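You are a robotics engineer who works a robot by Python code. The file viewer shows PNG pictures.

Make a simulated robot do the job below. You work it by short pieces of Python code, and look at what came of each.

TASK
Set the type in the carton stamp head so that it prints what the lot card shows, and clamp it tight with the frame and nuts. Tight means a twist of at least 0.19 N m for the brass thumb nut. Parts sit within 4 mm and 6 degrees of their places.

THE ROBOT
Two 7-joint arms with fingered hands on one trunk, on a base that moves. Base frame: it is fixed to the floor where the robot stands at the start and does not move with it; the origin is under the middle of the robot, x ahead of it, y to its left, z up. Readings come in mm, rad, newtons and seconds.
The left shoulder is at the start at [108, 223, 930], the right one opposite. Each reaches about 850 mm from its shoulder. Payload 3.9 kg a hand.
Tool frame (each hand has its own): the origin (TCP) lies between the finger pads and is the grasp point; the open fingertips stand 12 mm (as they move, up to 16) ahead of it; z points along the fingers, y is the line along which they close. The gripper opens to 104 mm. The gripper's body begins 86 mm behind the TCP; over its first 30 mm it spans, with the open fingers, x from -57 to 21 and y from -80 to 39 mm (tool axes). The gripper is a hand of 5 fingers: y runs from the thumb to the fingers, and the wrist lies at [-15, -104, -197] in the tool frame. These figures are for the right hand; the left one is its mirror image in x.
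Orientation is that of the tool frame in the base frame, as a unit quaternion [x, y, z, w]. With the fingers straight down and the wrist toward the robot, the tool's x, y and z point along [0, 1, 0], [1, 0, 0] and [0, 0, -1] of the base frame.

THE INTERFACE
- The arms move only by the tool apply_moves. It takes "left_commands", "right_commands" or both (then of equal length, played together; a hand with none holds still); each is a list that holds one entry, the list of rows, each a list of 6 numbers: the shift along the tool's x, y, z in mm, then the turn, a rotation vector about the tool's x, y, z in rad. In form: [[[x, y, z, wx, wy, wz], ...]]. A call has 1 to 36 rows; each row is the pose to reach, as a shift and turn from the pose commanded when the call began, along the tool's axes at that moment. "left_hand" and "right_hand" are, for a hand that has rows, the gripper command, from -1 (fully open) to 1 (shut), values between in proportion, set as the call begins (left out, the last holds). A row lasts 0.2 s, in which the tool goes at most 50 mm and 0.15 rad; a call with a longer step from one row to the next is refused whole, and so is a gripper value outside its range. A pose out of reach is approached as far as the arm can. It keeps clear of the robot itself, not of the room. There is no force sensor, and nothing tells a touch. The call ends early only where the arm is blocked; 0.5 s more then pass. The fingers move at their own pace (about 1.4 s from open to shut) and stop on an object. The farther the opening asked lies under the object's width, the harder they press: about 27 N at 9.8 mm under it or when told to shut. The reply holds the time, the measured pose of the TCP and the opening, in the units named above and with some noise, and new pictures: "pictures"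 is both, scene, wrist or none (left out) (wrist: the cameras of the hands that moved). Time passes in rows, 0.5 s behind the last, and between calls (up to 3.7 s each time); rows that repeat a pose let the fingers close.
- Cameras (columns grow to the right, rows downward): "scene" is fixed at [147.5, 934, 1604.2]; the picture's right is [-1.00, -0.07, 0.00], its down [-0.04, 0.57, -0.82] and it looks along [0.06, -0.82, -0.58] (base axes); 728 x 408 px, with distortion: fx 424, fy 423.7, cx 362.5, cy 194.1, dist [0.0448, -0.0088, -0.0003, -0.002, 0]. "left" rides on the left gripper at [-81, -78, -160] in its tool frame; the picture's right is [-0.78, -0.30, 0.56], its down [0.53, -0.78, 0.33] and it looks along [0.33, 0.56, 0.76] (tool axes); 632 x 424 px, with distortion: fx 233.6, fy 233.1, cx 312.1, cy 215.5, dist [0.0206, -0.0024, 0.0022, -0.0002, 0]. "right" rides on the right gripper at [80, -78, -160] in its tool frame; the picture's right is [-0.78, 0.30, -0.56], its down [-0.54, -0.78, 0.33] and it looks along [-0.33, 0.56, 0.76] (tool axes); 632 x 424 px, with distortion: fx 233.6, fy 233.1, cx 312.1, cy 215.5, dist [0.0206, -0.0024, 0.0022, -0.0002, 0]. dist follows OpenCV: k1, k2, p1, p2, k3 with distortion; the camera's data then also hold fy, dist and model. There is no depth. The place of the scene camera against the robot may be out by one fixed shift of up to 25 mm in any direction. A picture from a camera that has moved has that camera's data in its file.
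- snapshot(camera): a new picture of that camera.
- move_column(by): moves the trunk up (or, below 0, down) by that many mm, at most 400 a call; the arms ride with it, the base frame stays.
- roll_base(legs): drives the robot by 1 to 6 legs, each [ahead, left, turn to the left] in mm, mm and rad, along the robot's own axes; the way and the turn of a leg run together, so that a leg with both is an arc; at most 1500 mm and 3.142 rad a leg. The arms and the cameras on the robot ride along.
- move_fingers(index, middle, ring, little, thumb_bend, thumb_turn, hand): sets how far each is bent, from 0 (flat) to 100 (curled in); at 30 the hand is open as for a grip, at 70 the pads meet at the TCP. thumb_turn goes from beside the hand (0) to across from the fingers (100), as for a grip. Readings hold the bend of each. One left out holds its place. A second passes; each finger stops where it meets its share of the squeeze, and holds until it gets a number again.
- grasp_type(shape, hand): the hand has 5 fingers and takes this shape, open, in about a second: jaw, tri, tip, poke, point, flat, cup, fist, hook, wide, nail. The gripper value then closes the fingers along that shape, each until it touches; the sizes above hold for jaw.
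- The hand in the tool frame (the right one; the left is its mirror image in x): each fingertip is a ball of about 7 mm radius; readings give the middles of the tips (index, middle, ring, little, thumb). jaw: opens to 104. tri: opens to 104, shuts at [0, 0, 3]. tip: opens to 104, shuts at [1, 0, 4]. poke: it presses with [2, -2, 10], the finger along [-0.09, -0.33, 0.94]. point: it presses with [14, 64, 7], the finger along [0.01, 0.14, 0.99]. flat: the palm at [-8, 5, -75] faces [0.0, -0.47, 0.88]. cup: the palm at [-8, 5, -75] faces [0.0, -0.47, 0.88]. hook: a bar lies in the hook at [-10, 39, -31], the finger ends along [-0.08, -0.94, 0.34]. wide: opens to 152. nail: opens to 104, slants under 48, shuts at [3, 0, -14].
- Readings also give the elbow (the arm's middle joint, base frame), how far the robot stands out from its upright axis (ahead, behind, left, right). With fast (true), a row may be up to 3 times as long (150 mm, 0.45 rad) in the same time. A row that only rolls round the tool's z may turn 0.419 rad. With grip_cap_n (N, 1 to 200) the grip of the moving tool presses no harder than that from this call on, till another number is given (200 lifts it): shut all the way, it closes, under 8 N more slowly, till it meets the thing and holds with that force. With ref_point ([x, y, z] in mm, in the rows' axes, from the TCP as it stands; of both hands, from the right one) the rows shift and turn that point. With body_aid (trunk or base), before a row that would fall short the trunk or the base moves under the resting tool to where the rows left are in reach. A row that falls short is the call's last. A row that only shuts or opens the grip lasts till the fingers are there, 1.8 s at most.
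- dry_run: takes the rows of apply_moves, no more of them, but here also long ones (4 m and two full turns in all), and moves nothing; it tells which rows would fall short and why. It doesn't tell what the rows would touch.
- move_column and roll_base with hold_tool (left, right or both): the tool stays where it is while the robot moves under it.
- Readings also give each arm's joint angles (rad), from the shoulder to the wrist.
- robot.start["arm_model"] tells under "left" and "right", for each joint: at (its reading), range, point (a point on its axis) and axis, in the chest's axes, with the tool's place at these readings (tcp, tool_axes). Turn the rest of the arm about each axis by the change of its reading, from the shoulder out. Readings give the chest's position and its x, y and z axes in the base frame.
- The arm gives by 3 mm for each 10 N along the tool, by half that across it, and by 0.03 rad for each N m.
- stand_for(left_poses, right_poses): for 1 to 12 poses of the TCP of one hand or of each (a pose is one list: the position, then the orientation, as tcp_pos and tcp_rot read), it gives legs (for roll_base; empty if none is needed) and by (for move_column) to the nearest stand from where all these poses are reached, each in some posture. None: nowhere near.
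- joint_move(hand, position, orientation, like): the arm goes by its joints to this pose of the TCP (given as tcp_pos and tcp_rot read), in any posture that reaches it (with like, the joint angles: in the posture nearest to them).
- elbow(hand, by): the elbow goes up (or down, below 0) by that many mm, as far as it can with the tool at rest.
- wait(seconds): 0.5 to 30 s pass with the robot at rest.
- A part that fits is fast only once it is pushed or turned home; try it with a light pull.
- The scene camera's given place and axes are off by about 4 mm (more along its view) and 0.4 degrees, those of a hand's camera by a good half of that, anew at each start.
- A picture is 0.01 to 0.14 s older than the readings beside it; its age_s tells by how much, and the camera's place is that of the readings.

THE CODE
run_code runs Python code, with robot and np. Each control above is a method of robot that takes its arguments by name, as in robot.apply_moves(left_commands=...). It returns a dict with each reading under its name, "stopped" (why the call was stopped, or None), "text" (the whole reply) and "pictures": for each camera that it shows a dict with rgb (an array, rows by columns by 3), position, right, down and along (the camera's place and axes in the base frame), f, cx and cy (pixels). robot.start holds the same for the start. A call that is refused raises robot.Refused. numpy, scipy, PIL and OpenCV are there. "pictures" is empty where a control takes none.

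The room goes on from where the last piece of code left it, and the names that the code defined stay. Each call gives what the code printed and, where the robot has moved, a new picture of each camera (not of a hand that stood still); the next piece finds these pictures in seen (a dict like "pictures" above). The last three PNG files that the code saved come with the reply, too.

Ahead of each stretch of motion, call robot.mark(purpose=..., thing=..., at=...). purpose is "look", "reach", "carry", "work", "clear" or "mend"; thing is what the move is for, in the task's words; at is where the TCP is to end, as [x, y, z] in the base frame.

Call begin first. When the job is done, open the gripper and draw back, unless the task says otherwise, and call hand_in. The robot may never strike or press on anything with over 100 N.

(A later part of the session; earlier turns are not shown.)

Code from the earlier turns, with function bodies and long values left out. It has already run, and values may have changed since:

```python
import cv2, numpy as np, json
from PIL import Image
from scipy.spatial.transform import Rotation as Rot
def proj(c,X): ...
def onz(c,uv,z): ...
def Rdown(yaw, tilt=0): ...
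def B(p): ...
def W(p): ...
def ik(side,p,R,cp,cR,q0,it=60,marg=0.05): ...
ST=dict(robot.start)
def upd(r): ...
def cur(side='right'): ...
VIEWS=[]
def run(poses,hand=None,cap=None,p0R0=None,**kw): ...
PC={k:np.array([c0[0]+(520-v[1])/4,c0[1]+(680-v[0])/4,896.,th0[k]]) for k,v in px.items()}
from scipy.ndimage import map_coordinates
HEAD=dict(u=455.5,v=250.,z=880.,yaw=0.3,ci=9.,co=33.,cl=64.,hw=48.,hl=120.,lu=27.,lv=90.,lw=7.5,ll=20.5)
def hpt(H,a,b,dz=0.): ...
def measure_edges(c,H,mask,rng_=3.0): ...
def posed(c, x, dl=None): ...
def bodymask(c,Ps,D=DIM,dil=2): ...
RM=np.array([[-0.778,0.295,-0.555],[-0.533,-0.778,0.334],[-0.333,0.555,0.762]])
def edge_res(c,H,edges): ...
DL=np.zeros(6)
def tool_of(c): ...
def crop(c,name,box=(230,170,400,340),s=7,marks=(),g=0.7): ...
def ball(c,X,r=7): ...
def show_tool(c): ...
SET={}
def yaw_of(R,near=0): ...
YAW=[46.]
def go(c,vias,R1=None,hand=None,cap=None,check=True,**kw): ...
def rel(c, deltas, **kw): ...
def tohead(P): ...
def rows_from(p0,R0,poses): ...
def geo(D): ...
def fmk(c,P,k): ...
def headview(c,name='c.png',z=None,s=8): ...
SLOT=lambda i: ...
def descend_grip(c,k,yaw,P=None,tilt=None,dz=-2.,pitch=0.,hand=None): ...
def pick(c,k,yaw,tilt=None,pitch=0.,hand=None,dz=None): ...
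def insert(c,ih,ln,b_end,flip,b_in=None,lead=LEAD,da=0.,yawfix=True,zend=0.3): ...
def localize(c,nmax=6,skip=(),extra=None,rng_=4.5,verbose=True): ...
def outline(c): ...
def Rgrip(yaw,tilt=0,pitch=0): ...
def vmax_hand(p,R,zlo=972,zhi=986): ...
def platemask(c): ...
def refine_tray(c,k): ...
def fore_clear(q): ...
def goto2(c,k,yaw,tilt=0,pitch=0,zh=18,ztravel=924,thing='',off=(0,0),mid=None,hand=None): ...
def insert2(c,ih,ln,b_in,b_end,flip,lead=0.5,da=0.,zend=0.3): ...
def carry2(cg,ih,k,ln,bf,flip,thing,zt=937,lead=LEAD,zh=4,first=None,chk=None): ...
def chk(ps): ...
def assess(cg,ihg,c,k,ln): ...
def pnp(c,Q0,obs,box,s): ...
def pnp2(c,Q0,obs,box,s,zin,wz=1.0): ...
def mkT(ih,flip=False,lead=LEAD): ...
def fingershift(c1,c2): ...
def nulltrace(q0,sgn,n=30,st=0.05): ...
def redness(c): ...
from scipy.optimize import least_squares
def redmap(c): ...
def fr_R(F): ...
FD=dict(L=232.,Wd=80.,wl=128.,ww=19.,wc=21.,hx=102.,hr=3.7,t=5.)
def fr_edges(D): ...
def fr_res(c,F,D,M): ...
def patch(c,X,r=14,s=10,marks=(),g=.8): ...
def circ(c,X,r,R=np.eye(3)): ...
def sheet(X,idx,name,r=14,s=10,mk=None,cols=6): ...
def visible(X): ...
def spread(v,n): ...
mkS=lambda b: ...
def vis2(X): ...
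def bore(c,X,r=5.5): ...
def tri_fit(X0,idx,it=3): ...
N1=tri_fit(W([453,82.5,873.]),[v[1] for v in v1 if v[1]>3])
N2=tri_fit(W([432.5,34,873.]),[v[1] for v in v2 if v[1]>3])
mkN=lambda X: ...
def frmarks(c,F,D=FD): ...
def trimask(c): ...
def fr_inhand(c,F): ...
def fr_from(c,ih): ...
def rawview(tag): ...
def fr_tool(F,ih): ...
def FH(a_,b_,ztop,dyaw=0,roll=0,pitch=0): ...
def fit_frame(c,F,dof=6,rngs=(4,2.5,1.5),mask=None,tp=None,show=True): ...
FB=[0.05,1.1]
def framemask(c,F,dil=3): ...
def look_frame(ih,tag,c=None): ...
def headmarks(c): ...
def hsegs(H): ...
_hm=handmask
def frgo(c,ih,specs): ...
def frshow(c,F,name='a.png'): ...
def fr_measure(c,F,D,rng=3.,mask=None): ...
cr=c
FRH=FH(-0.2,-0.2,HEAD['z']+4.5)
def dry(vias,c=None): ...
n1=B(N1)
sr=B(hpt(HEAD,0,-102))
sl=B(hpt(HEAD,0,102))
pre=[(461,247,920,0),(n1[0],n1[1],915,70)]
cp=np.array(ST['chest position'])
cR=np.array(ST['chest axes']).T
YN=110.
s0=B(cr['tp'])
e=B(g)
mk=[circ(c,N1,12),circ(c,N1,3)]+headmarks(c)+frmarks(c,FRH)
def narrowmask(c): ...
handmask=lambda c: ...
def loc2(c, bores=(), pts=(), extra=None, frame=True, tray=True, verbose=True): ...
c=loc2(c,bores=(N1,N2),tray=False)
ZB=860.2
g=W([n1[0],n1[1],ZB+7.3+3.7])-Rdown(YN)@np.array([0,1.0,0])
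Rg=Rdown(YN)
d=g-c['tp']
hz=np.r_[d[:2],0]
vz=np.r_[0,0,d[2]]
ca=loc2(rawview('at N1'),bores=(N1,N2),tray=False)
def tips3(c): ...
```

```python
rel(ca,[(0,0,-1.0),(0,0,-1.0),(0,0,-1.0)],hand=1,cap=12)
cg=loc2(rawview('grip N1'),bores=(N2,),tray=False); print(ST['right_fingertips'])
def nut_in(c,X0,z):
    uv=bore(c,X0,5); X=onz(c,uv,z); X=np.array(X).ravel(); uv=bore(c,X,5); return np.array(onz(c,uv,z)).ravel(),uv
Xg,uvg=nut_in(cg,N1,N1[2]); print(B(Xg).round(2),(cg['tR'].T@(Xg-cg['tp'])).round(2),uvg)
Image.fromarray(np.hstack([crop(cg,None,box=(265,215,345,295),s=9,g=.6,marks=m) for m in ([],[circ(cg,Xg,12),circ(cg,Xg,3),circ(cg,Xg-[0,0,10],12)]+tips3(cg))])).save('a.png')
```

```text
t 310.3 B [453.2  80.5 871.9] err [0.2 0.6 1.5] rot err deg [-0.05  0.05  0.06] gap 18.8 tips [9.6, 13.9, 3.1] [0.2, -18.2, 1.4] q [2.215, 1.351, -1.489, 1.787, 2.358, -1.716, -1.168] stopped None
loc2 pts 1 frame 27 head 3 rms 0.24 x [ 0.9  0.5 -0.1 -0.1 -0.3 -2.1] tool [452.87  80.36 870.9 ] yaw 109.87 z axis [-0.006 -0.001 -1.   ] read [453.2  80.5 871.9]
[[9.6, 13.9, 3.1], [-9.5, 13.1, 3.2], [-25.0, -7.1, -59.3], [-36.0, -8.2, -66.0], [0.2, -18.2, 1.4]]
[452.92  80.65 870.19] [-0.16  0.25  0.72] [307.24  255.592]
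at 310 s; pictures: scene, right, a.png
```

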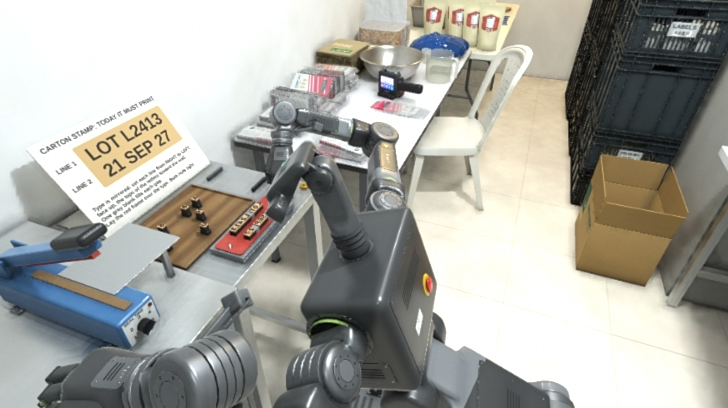

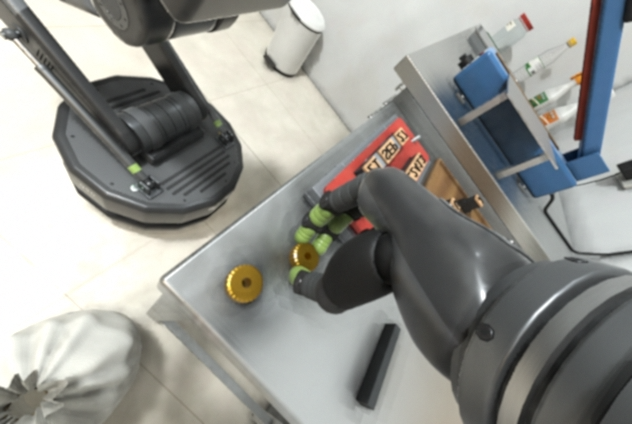

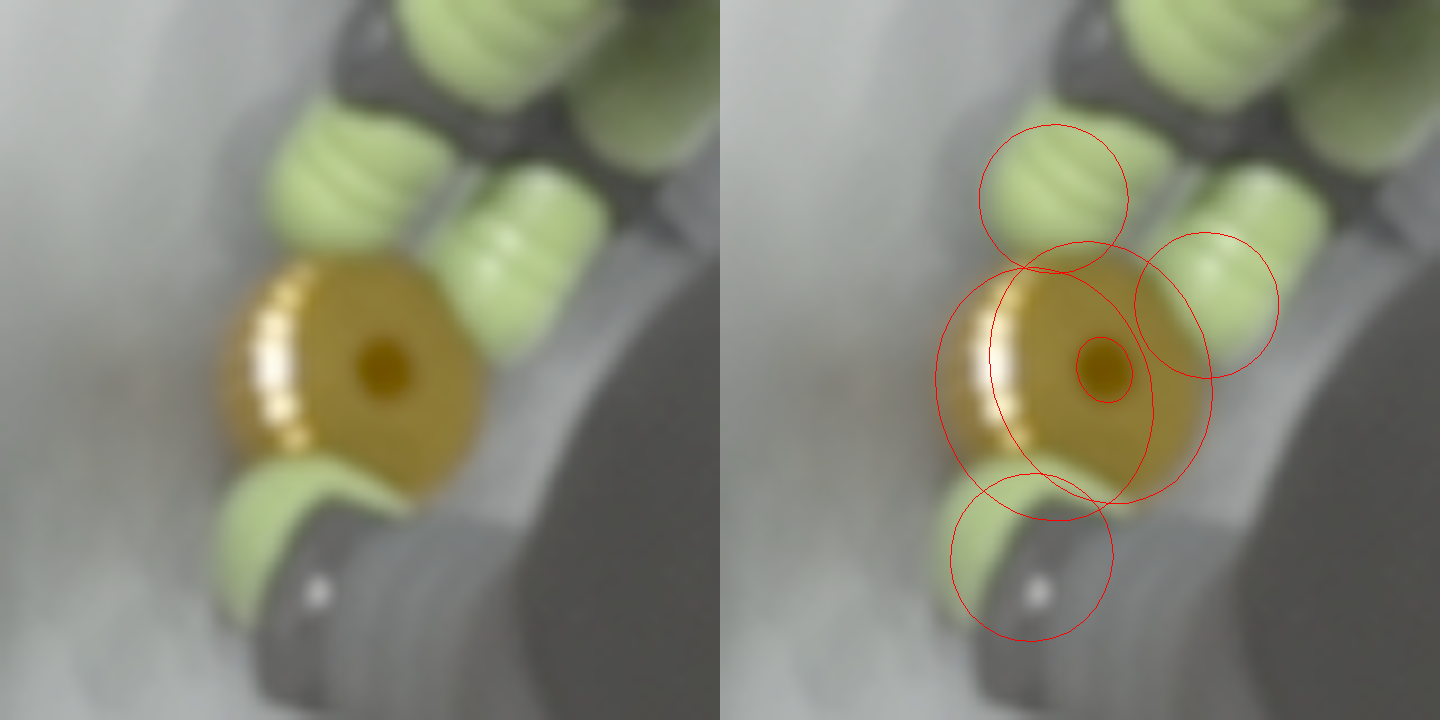

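```python
NH=10.; ZST=HEAD['z']+16.5
pn=cg['tR'].T@(Xg-cg['tp'])
top=hpt(HEAD,0,-102,16.5+5+NH); tgt=top-Rdown(YN)@pn; e=B(tgt); s0=B(cg['tp'])
robot.mark(purpose='carry',thing='brass thumb nut',at=list(map(float,tgt-[0,0,6])))
go(cg,[(s0[0],s0[1],916,YN),(e[0],e[1],916,YN),(e[0],e[1],e[2],YN)],blend=[(14,14),(16,4)],v0=5)
def heldmask(c,pn):
    m=np.zeros((424,632),np.uint8); X=c['tp']+c['tR']@pn
    P=np.vstack([circ(c,X,14),circ(c,X-[0,0,11],14)]); cv2.fillConvexPoly(m,cv2.convexHull(P.round().astype(np.int32)),1); return m>0
c=rawview('over stud R'); c=loc2(c,bores=(N2,),extra=heldmask(c,pn))
X=c['tp']+c['tR']@pn; print(tohead(B(X)).round(2),X[2]-HEAD['z'],bore(c,X,5),ST['right_fingertips'])
def nutmk(c,X,ax=np.array([0,0,1.]),b_=-102):
    R=Rot.align_vectors([ax],[[0,0,1.]])[0].as_matrix()
    return [circ(c,X,12,R),circ(c,X,3,R),circ(c,X-NH*ax,12,R),circ(c,hpt(HEAD,0,b_,4.5),3.9)]
Image.fromarray(np.hstack([crop(c,None,box=(265,215,345,295),s=9,g=.6,marks=m) for m in ([],nutmk(c,X)+tips3(c))])).save('a.png')
crop(c,'b.png',box=(150,100,450,400),s=4,marks=[m[2] for m in c['fM']]+[e_[1] for e_ in c['edges']]); None
```

```text
t 312.1 B [461.2 145.9 910. ] err [0.9 0.8 0.2] rot err deg [ 0.15 -0.07 -0.17] gap 17.7 tips [8.8, 14.4, 3.2] [0.3, -17.5, 2.5] q [2.29, 1.19, -1.475, 1.789, 2.398, -1.646, -1.0] stopped None
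7 rows
loc2 pts 1 frame 37 head 6 rms 0.32 x [ 0.6 -0.4 -0.1 -1.4 -0.1 -2.2] tool [461.12 144.89 909.28] yaw 109.9 z axis [ 0.002  0.    -1.   ] read [461.2 145.9 910. ]
[   0.78 -102.13] 30.982529547878357 [307.215 255.775] [[8.8, 14.4, 3.2], [-9.5, 13.1, 3.2], [-24.4, -4.6, -65.7], [-36.4, -4.7, -70.7], [0.3, -17.5, 2.5]]
at 312 s; pictures: scene, right, a.png, b.png
```

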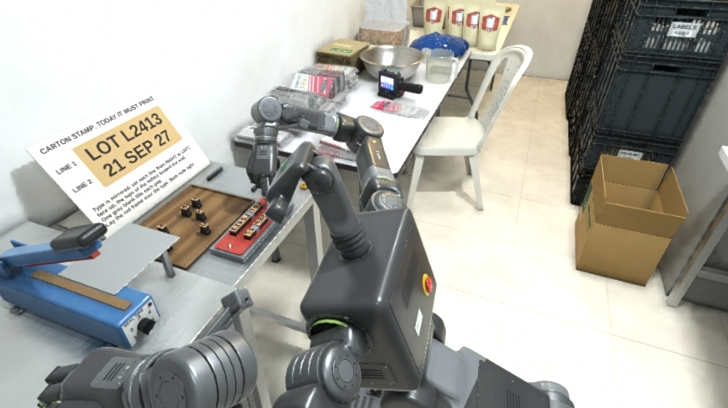

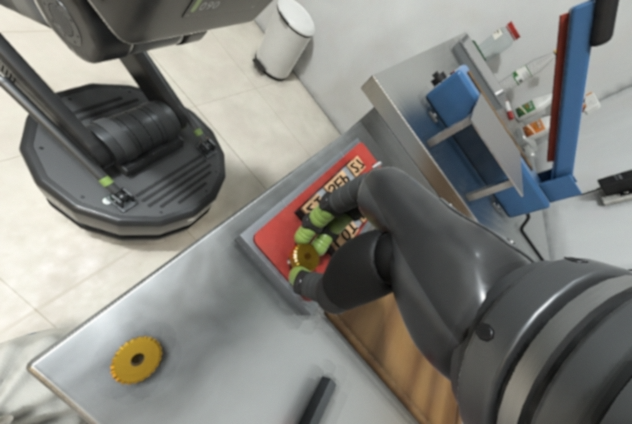

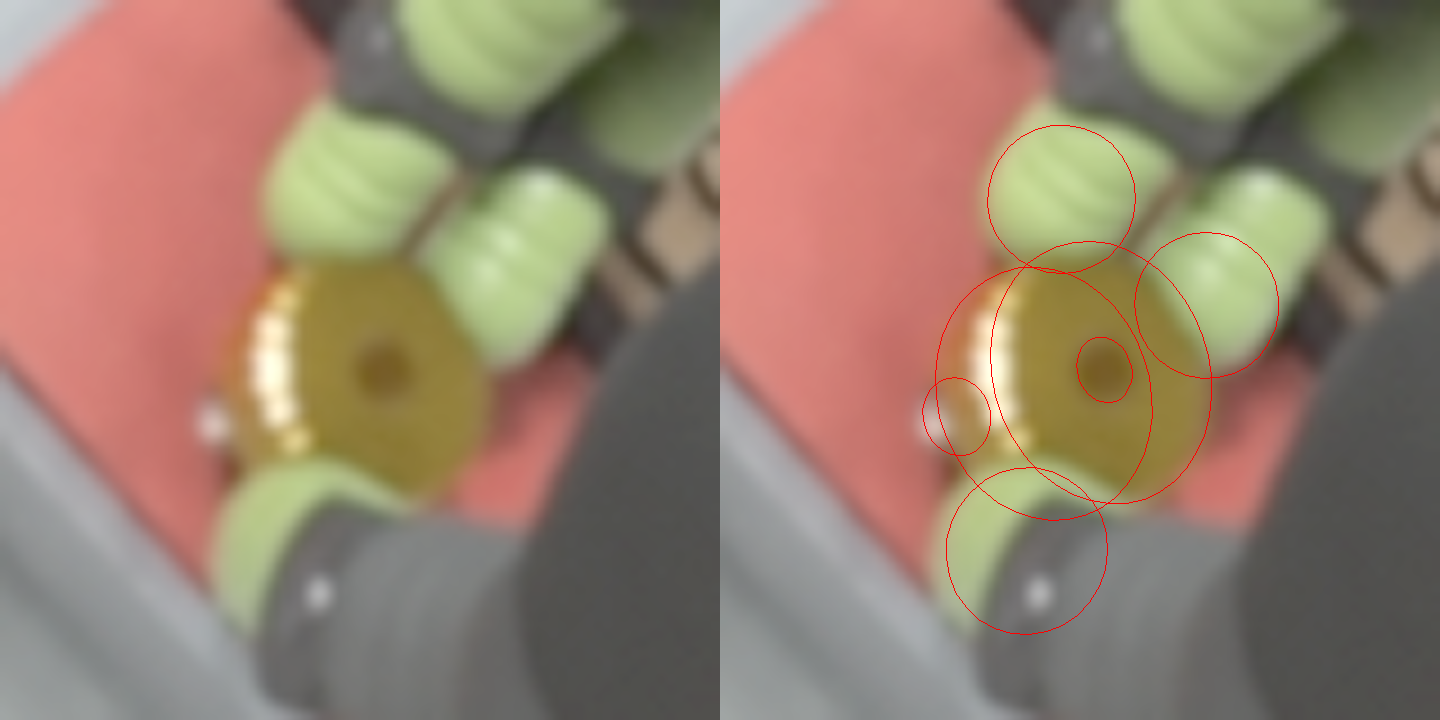

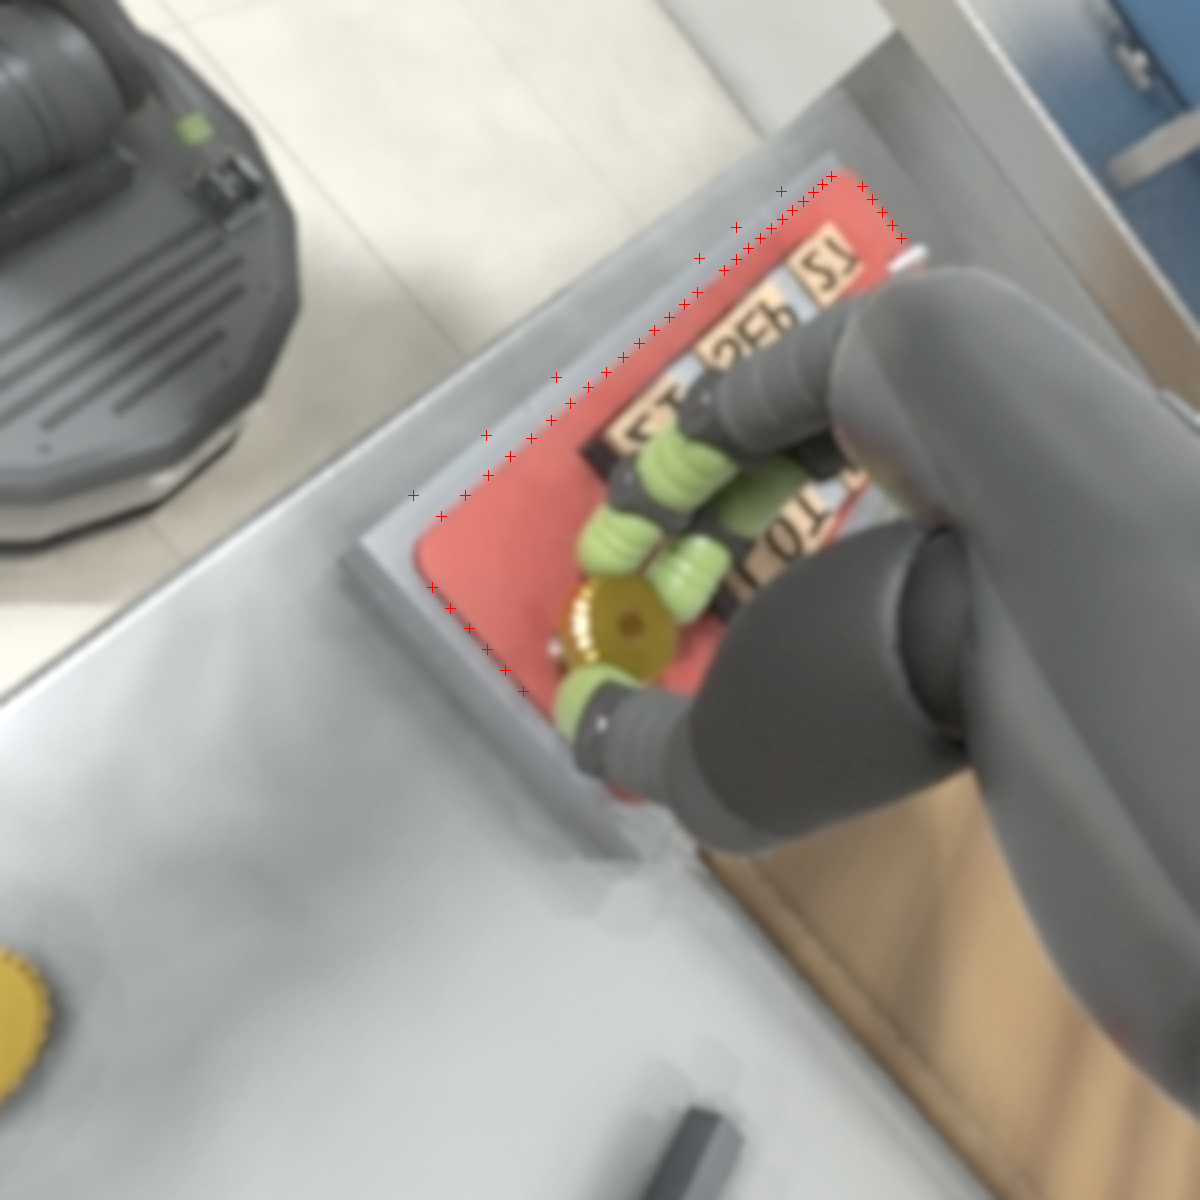

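```python
def nutT(a_,b_,dzbot,yaw,pn): R=Rdown(yaw); return hpt(HEAD,a_,b_,16.5+dzbot+NH)-R@pn,R
run([nutT(0,-102,2.5,YN,pn),nutT(0,-102,0.3,YN,pn),nutT(0,-102,-2,YN,pn)],p0R0=(c['tp'],c['tR']))
def nutlook(tag,b_=-102,bores=(),name='a.png',pn_=None):
    pn_=pn if pn_ is None else pn_
    c=rawview(tag); c=loc2(c,bores=bores,extra=heldmask(c,pn_))
    X=c['tp']+c['tR']@pn_; uv=bore(c,X,5); c['uvb']=uv
    # where the bore's ray passes the stud's axis
    r_=least_squares(lambda z:proj(c,hpt(HEAD,0,b_,z[0]))-uv,[X[2]-HEAD['z']])
    print('held at',tohead(B(X)).round(2),'top dz %.2f'%(X[2]-HEAD['z']),'bore px',uv.round(2),'| on axis: top dz %.2f miss px %.2f'%(r_.x[0],np.linalg.norm(r_.fun)),ST['right_fingertips'][:2],ST['right_fingertips'][4]); c['ztop']=r_.x[0]
    if name: Image.fromarray(np.hstack([crop(c,None,box=(265,215,345,295),s=9,g=.6,marks=m) for m in ([],nutmk(c,X,b_=b_)+tips3(c))])).save(name)
    return c
c=nutlook('on stud R',bores=(N2,))
```

```text
t 313.0 B [462.  146.  904.4] err [1.7 1.  1.6] rot err deg [ 0.18 -0.18 -0.05] gap 17.7 tips [8.8, 14.4, 3.2] [0.3, -17.5, 2.5] q [2.276, 1.199, -1.477, 1.801, 2.391, -1.635, -1.009] stopped None
loc2 pts 1 frame 38 head 5 rms 0.32 x [ 0.4 -0.1  1.1 -1.  -0.2 -0.9] tool [460.76 145.01 903.15] yaw 109.91 z axis [ 0.003  0.001 -1.   ] read [462.  146.  904.4]
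held at [   0.43 -102.  ] top dz 24.85 bore px [307.3  255.76] | on axis: top dz 25.09 miss px 0.65 [[8.8, 14.4, 3.2], [-9.5, 13.1, 3.2]] [0.3, -17.5, 2.5]
at 313 s; pictures: scene, right, a.png
```

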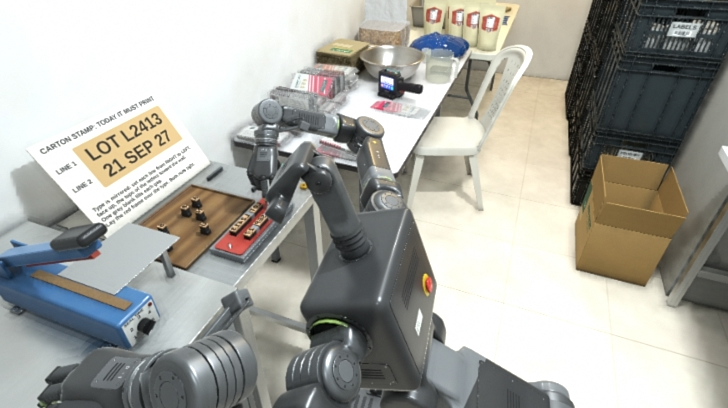

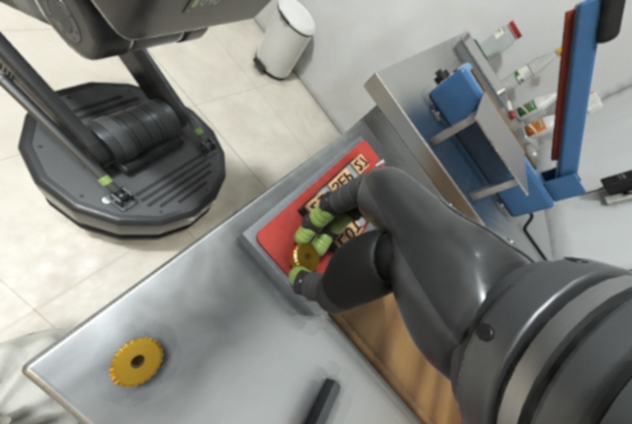

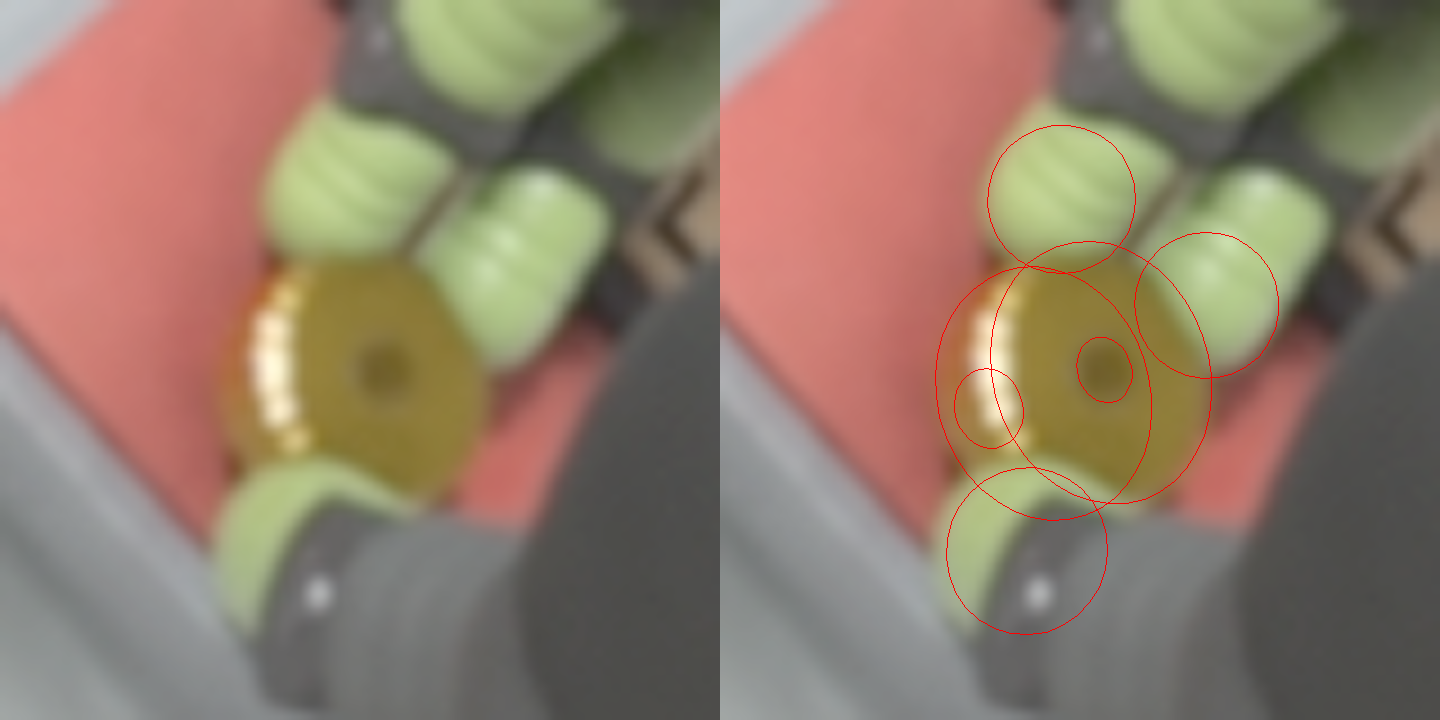

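```python
run([nutT(0,-102,-2.8,YN,pn),nutT(0,-102,-4.2,YN,pn)],p0R0=(c['tp'],c['tR']))
c=nutlook('on stud R',bores=(N2,))
```

```text
t 313.7 B [458.9 145.5 900.6] err [-1.4  0.5 -0. ] rot err deg [0.11 0.04 0.41] gap 17.5 tips [8.8, 14.4, 3.2] [0.3, -17.5, 2.5] q [2.271, 1.201, -1.477, 1.806, 2.391, -1.635, -1.018] stopped None
loc2 pts 1 frame 35 head 7 rms 0.33 x [ 0.4 -0.8  0.7 -1.4 -0.2 -2.1] tool [459.9  144.84 900.68] yaw 110.44 z axis [ 0.002 -0.    -1.   ] read [458.9 145.5 900.6]
held at [  -0.44 -102.18] top dz 22.38 bore px [307.47 255.91] | on axis: top dz 22.06 miss px 0.03 [[8.8, 14.4, 3.2], [-9.5, 13.1, 3.2]] [0.3, -17.5, 2.5]
at 314 s; pictures: scene, a.png
```

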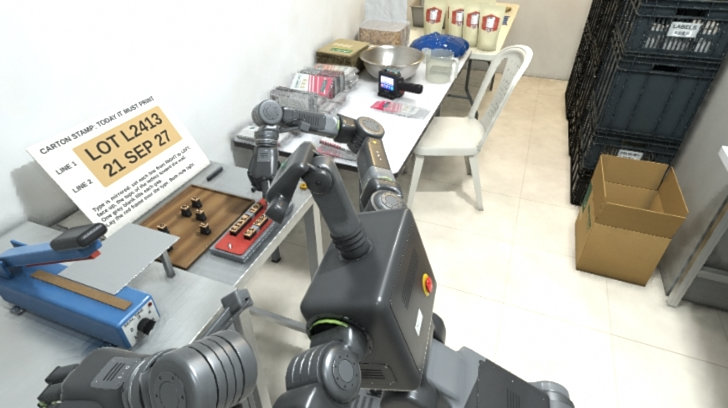

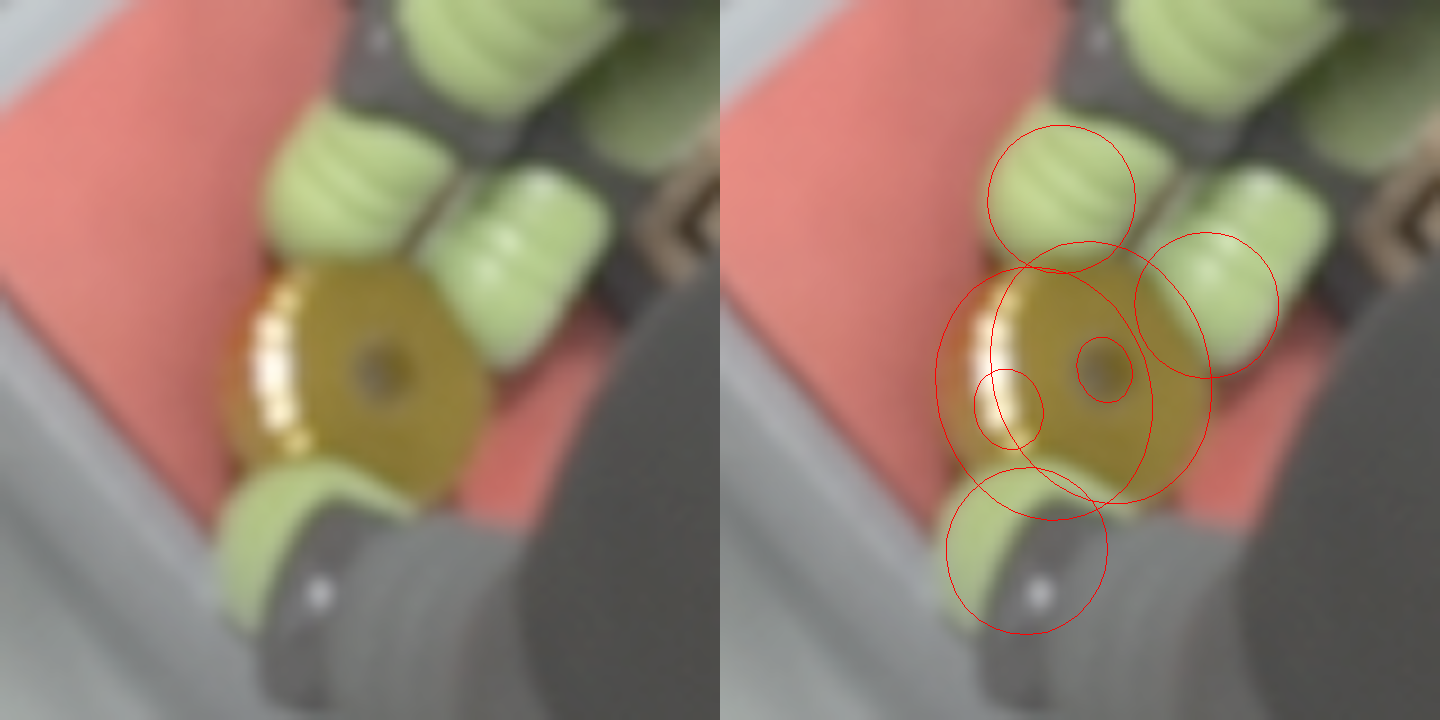

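```python
run([nutT(-0.1,-102,-5.4,YN+.4,pn),nutT(-0.1,-102,-6.7,YN+.4,pn)],p0R0=(c['tp'],c['tR']))
c=nutlook('on stud R',bores=(N2,))
```

```text
t 314.4 B [458.8 145.4 900.1] err [-1.4  0.4  2. ] rot err deg [ 0.11  0.04 -0.11] gap 17.5 tips [8.8, 14.4, 3.2] [0.3, -17.5, 2.5] q [2.265, 1.201, -1.478, 1.806, 2.388, -1.632, -1.019] stopped None
loc2 pts 1 frame 38 head 6 rms 0.26 x [ 0.2 -0.3 -0.2 -1.9  0.3 -0.7] tool [460.19 145.19 899.46] yaw 110.38 z axis [ 0.002  0.001 -1.   ] read [458.8 145.4 900.1]
held at [  -0.15 -101.83] top dz 21.16 bore px [307.64 256.08] | on axis: top dz 21.59 miss px 0.34 [[8.8, 14.4, 3.2], [-9.5, 13.1, 3.2]] [0.3, -17.5, 2.5]
at 314 s; pictures: scene, a.png
```

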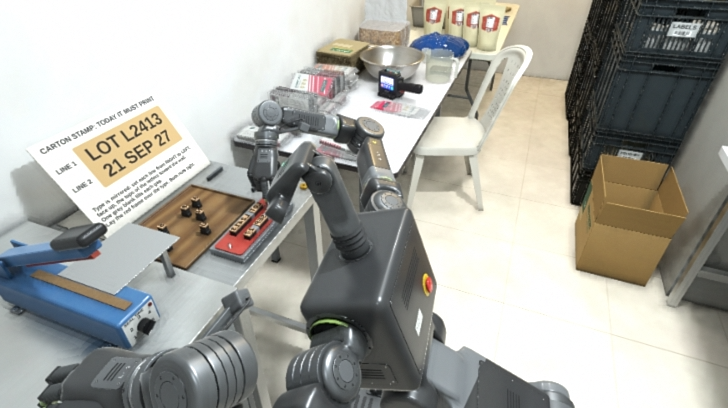

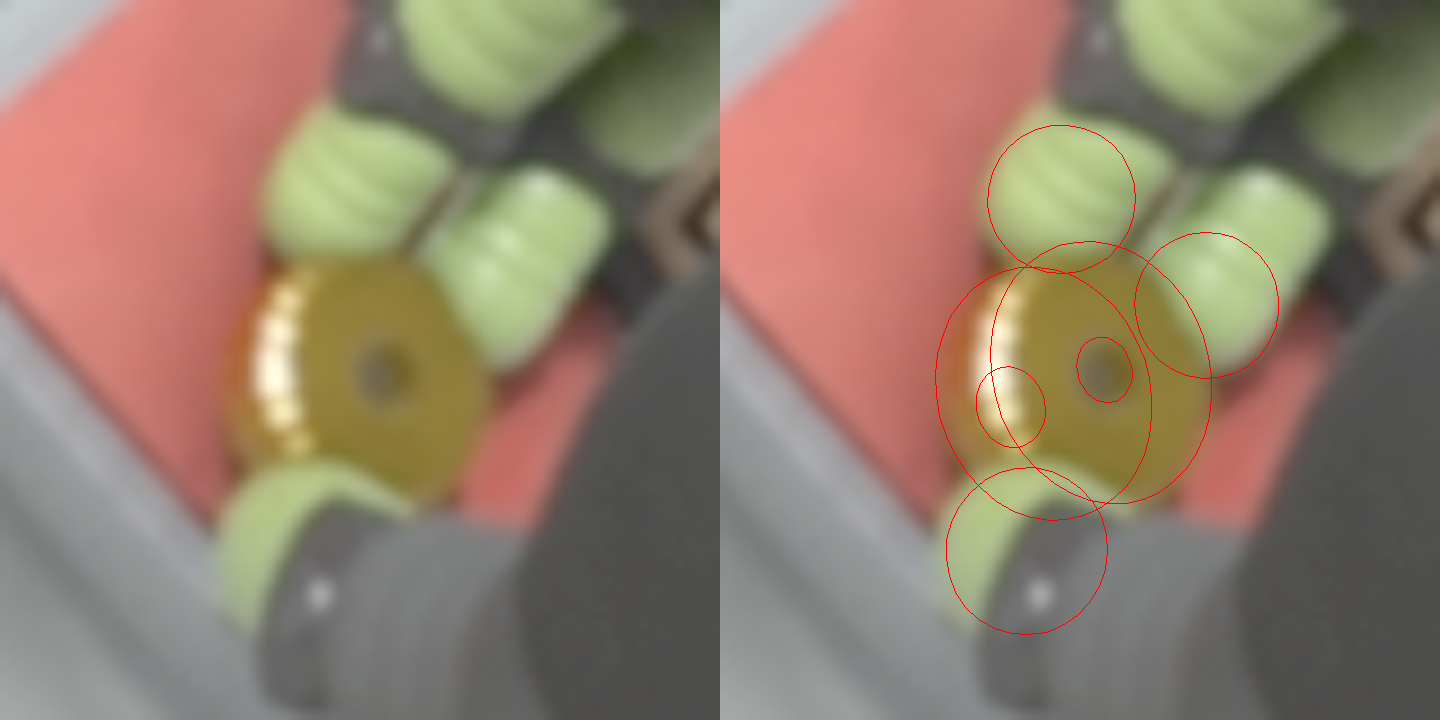

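```python
def roll(deg,hand=None,cap=None,step=0.3,pre=0,dz=0.,ease=True,post=0):
    # turn about the tool's axis; deg<0 is clockwise seen from above
    ang=-np.radians(deg); n=int(np.ceil(abs(ang)/step*(1.15 if ease else 1))); t=np.arange(1,n+1)/n
    if ease: t=0.72*t+0.28*(3*t*t-2*t**3)
    rows=[[0,0,0,0,0,0.]]*pre+[[0,0,float(-dz*s),0,0,float(ang*s)] for s in t]; rows+=[rows[-1]]*post
    a_=dict(right_commands=[rows])
    if hand is not None: a_['right_hand']=float(hand)
    if cap is not None: a_['grip_cap_n']=cap
    r=upd(robot.apply_moves(**a_)); p,R=cur(); YAW[0]=yaw_of(R,YAW[0]+deg)
    print('t',r['time_s'],len(rows),'rows B',B(p).round(1),'yaw %.1f'%YAW[0],'gap',r['right_finger_gap'],'q',r['right_joint angles'],r['stopped']); return r
robot.mark(purpose='work',thing='brass thumb nut',at=list(map(float,c['tp'])))
YAW[0]=110.
roll(-100,step=0.25)
c=nutlook('turn R',bores=())
```

```text
t 316.7 9 rows B [462.  145.3 897.2] yaw 10.3 gap 17.0 q [2.553, 1.326, -1.557, 2.34, 1.593, -1.543, 0.974] None
loc2 pts 4 frame 28 head 5 rms 0.39 x [ 0.4  0.1 -0.5 -0.6  0.9  0.7] tool [460.1  145.79 898.56] yaw 10.25 z axis [-0.005  0.003 -1.   ] read [462.  145.3 897.2]
held at [  -0.03 -101.62] top dz 20.25 bore px [307.83 256.05] | on axis: top dz 20.48 miss px 0.27 [[9.2, 13.6, 4.6], [-9.5, 13.1, 3.2]] [-0.4, -17.3, 3.3]
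at 317 s; pictures: scene, right, a.png
```

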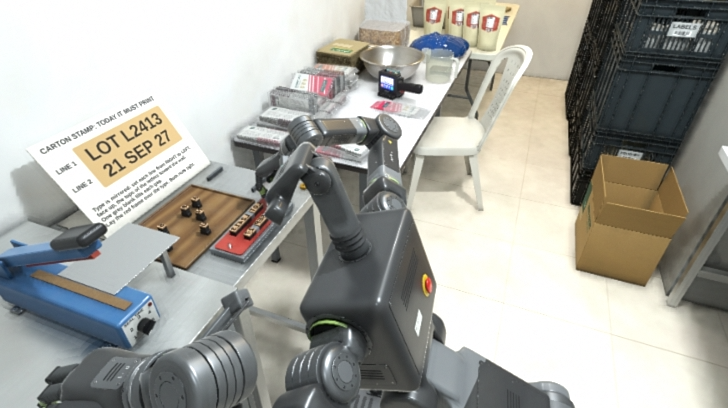

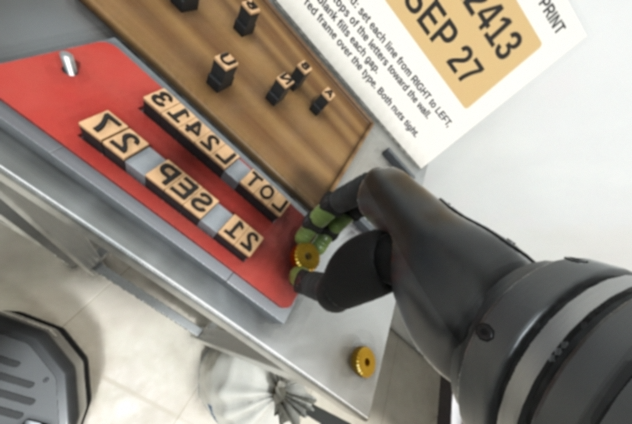

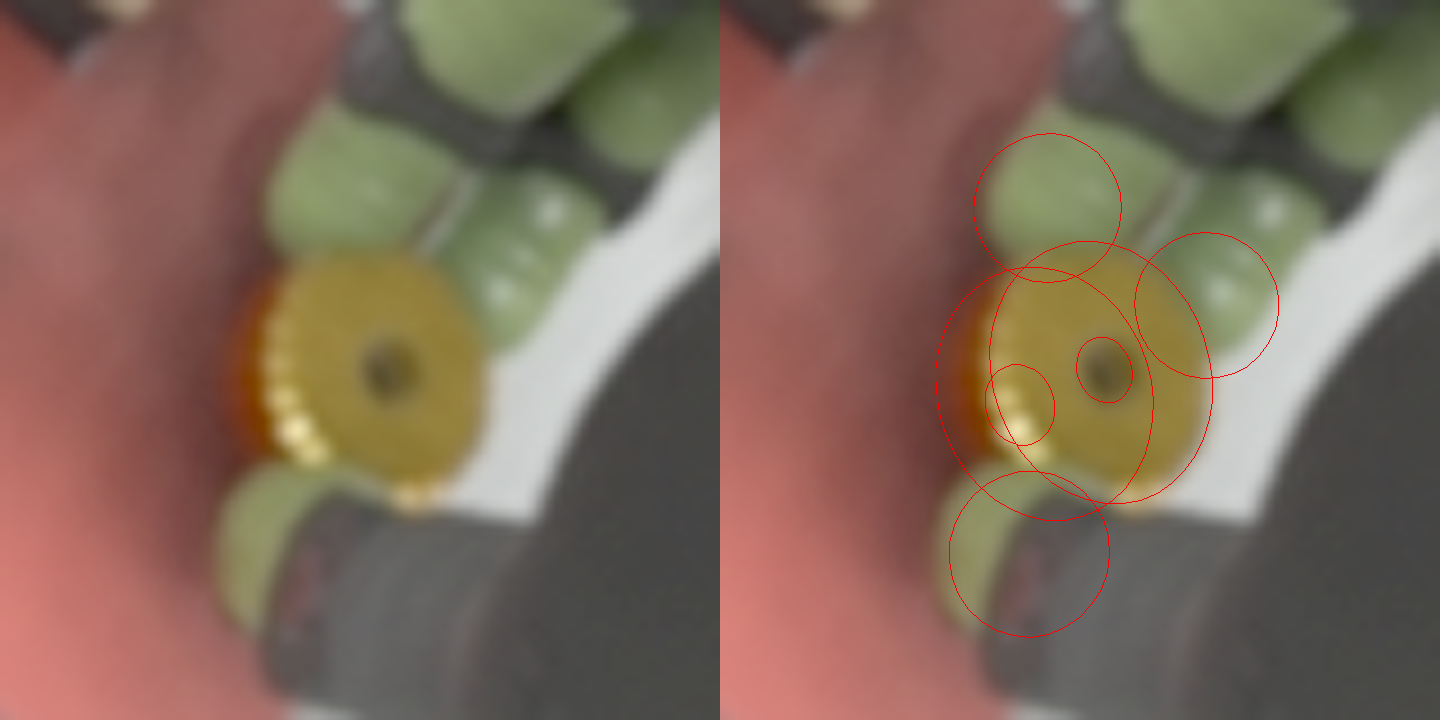

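```python
try:
    print(robot.dry_run(right_commands=[[[0,0,0.15*i,0,0,0.25*i] for i in range(1,8)]])['text'].split('\n')[0])
    roll(-95,step=0.25,dz=-0.8)
except robot.Refused as ex:
    print('refused',ex); roll(-95,step=0.25)
c=nutlook('turn R',bores=())
```

```text
every row is in reach
t 318.7 8 rows B [461.8 144.8 896.8] yaw -85.0 gap 16.5 q [2.833, 0.724, -2.082, 2.07, 1.943, -2.016, 2.683] None
loc2 pts 0 frame 18 head 3 rms 0.36 x [-0.9  0.8 -0.3  0.7  0.6 -0.1] tool [460.49 144.79 897.11] yaw -84.92 z axis [-0.003 -0.001 -1.   ] read [461.8 144.8 896.8]
held at [  -0.04 -102.78] top dz 18.81 bore px [305.93 255.8 ] | on axis: top dz 17.86 miss px 0.84 [[9.2, 13.8, 3.7], [-9.5, 13.1, 3.2]] [-0.4, -17.3, 3.3]
at 319 s; pictures: scene, right, a.png
```

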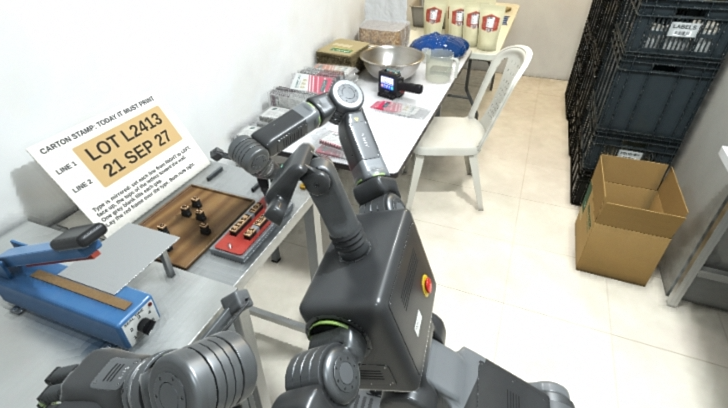

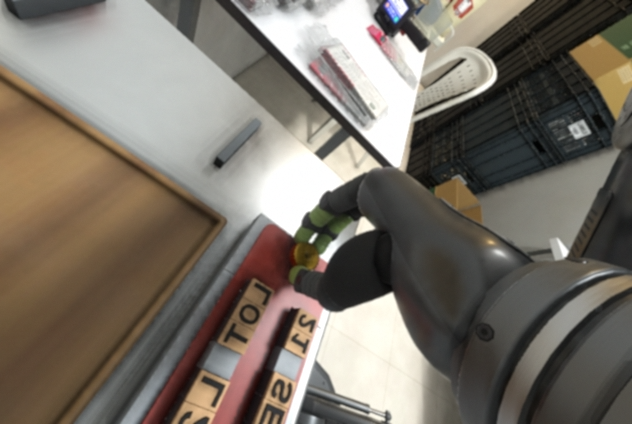

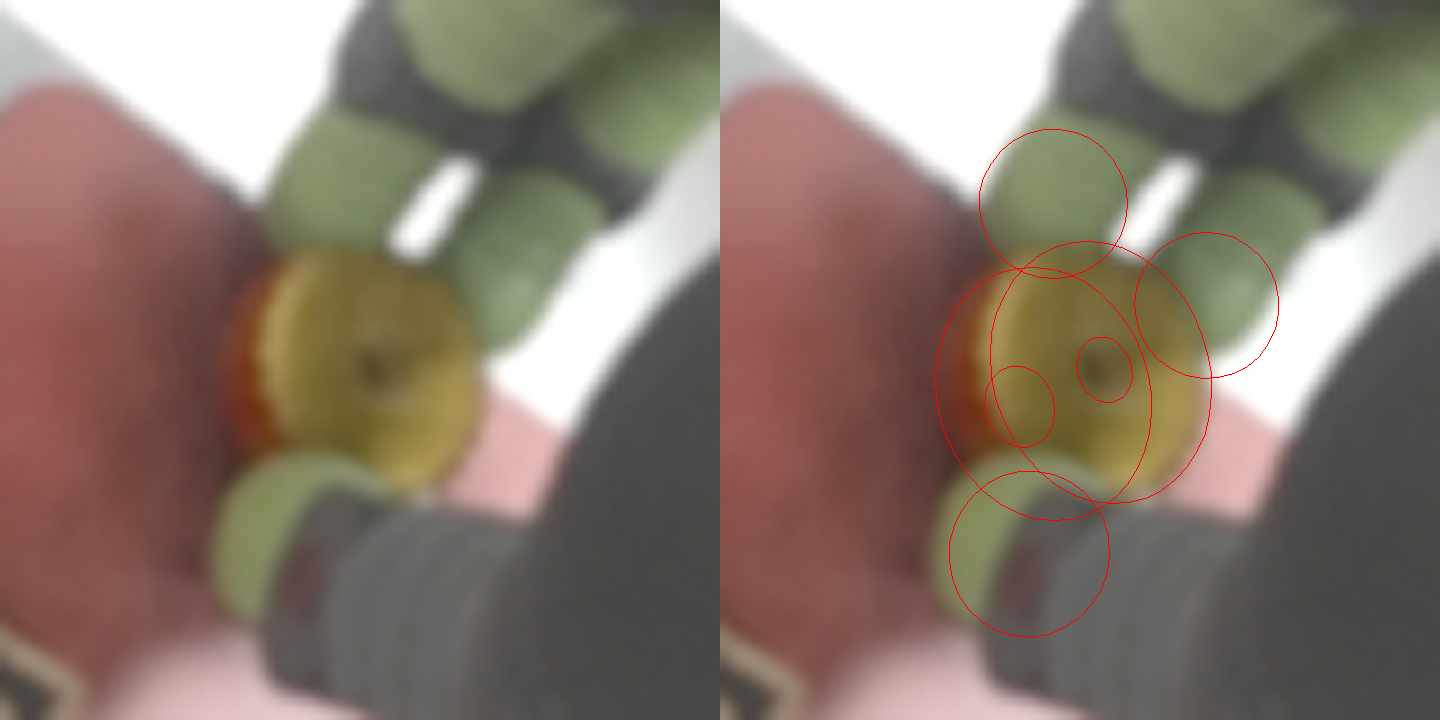

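```python
roll(198,hand=0.34,pre=1,step=0.4)
c=nutlook('back R',bores=(N2,))
```

```text
t 322.5 11 rows B [459.1 145.7 898.6] yaw 113.4 gap 34.1 q [2.292, 1.189, -1.522, 1.792, 2.41, -1.644, -1.07] None
loc2 pts 1 frame 35 head 6 rms 0.35 x [ 0.2 -1.2 -1.   0.2 -0.6 -0.3] tool [459.8  145.27 896.22] yaw 113.24 z axis [-0.006  0.004 -1.   ] read [459.1 145.7 898.6]
held at [  -0.56 -101.74] top dz 17.92 bore px [308.5  256.24] | on axis: top dz 19.32 miss px 0.29 [[7.9, 23.8, 4.3], [-9.5, 23.7, 3.6]] [-0.4, -26.2, 3.4]
at 323 s; pictures: scene, right, a.png
```

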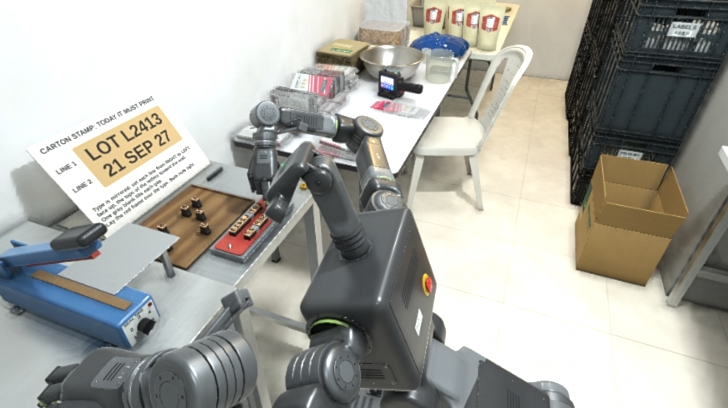

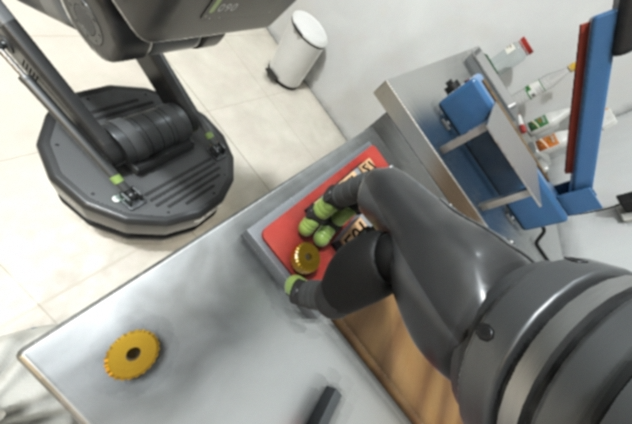

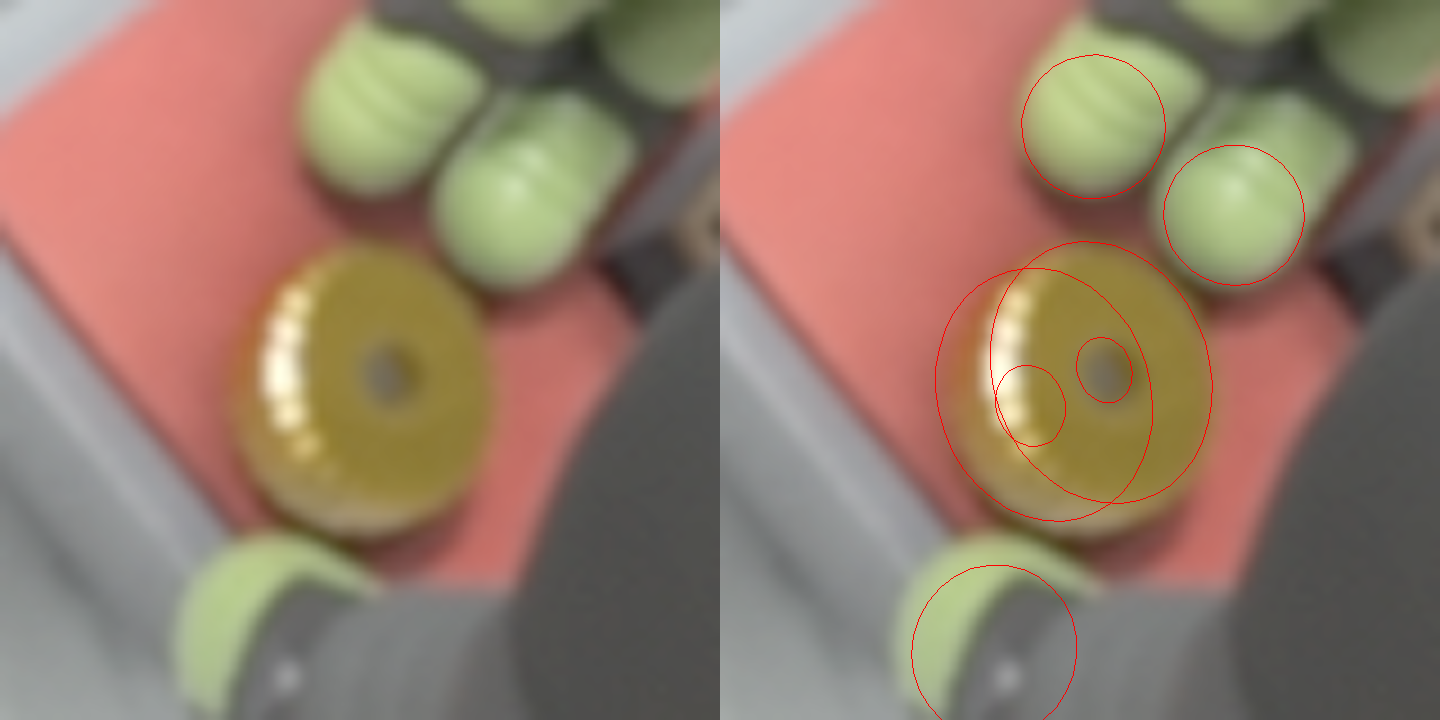

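```python
def nut_hull(c,X,r=12.2,h=10.,e=1.0):
    P=np.vstack([circ(c,X,r-e),circ(c,X-[0,0,e],r),circ(c,X-[0,0,h-e],r),circ(c,X-[0,0,h],r-e)]); return P
def nut_edges(c,X,rng=2.5):
    a_=c['rgb'].astype(float); Yl=a_[...,1]-a_[...,2]; G=(a_[...,1]>a_[...,0]*0.98)&(Yl>12)
    G=cv2.dilate(G.astype(np.uint8),np.ones((5,5),np.uint8))>0
    P=nut_hull(c,X); out=[]
    for th in np.radians(np.arange(0,360,10)):
        n=np.array([np.cos(th),np.sin(th)]); uv=P[np.argmax(P@n)]; s=np.arange(-rng-1,rng+1.6,.2); Q=uv+s[:,None]*n
        Qi=Q.round().astype(int)
        if G[Qi[:,1],Qi[:,0]].any(): continue
        y=map_coordinates(Yl,[Q[:,1],Q[:,0]],order=1); a0,a1=y[:4].mean(),y[-4:].mean()
        if a0-a1<25 or a1>22: continue
        f=(y-a1)/(a0-a1); k=np.where((f[:-1]>=.5)&(f[1:]<.5))[0]
        if len(k)!=1: continue
        k=k[0]; out.append((n,(uv+(s[k]+.2*(f[k]-.5)/(f[k]-f[k+1]))*n)@n))
    return out
def nut_fit(c,X,mode='z',r=12.2):
    X=X.copy()
    for rep in range(3):
        E=nut_edges(c,X)
        def f(x):
            Y=X+(np.r_[0,0,x[0]] if mode=='z' else np.r_[x[0],x[1],0]); P=nut_hull(c,Y,r+x[-1]); return np.r_[[ (P@n).max()-d for n,d in E],x[-1]*.5]
        s=least_squares(f,np.zeros(2 if mode=='z' else 3),loss='soft_l1',f_scale=.3); X=X+(np.r_[0,0,s.x[0]] if mode=='z' else np.r_[s.x[:2],0])
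    return X,s.x[-1],len(E),np.sqrt(np.mean(s.fun**2))
for v in VIEWS[-10:]:
    if v['tag'] in('hover N1','at N1','grip N1'): X,dr,n,e=nut_fit(v,N1); print(v['tag'],round(X[2]-N1[2],2),round(dr,2),n,round(e,2))
    elif 'ztop' in v: X,dr,n,e=nut_fit(v,hpt(HEAD,0,-102,v['ztop'])); print(v['tag'],round(yaw_of(v['tR'],30)),'top dz',round(X[2]-HEAD['z'],2),round(dr,2),n,round(e,2),'tool dz',round(v['tp'][2]-HEAD['z'],2))
```

```text
hover N1 0.51 -0.66 27 0.22
at N1 0.09 -0.41 20 0.17
grip N1 0.06 -0.38 13 0.24
on stud R 110 top dz 25.52 -0.0 16 0.63 tool dz 25.57
on stud R 110 top dz 22.16 -0.2 13 0.36 tool dz 23.1
on stud R 110 top dz 21.93 -0.26 14 0.32 tool dz 21.88
turn R 10 top dz 22.75 -1.06 15 0.51 tool dz 20.97
turn R -85 top dz 20.17 -1.25 13 0.34 tool dz 19.53
back R 113 top dz 19.33 -0.1 26 0.34 tool dz 18.63
at 323 s; pictures: none, as the robot has not moved
```

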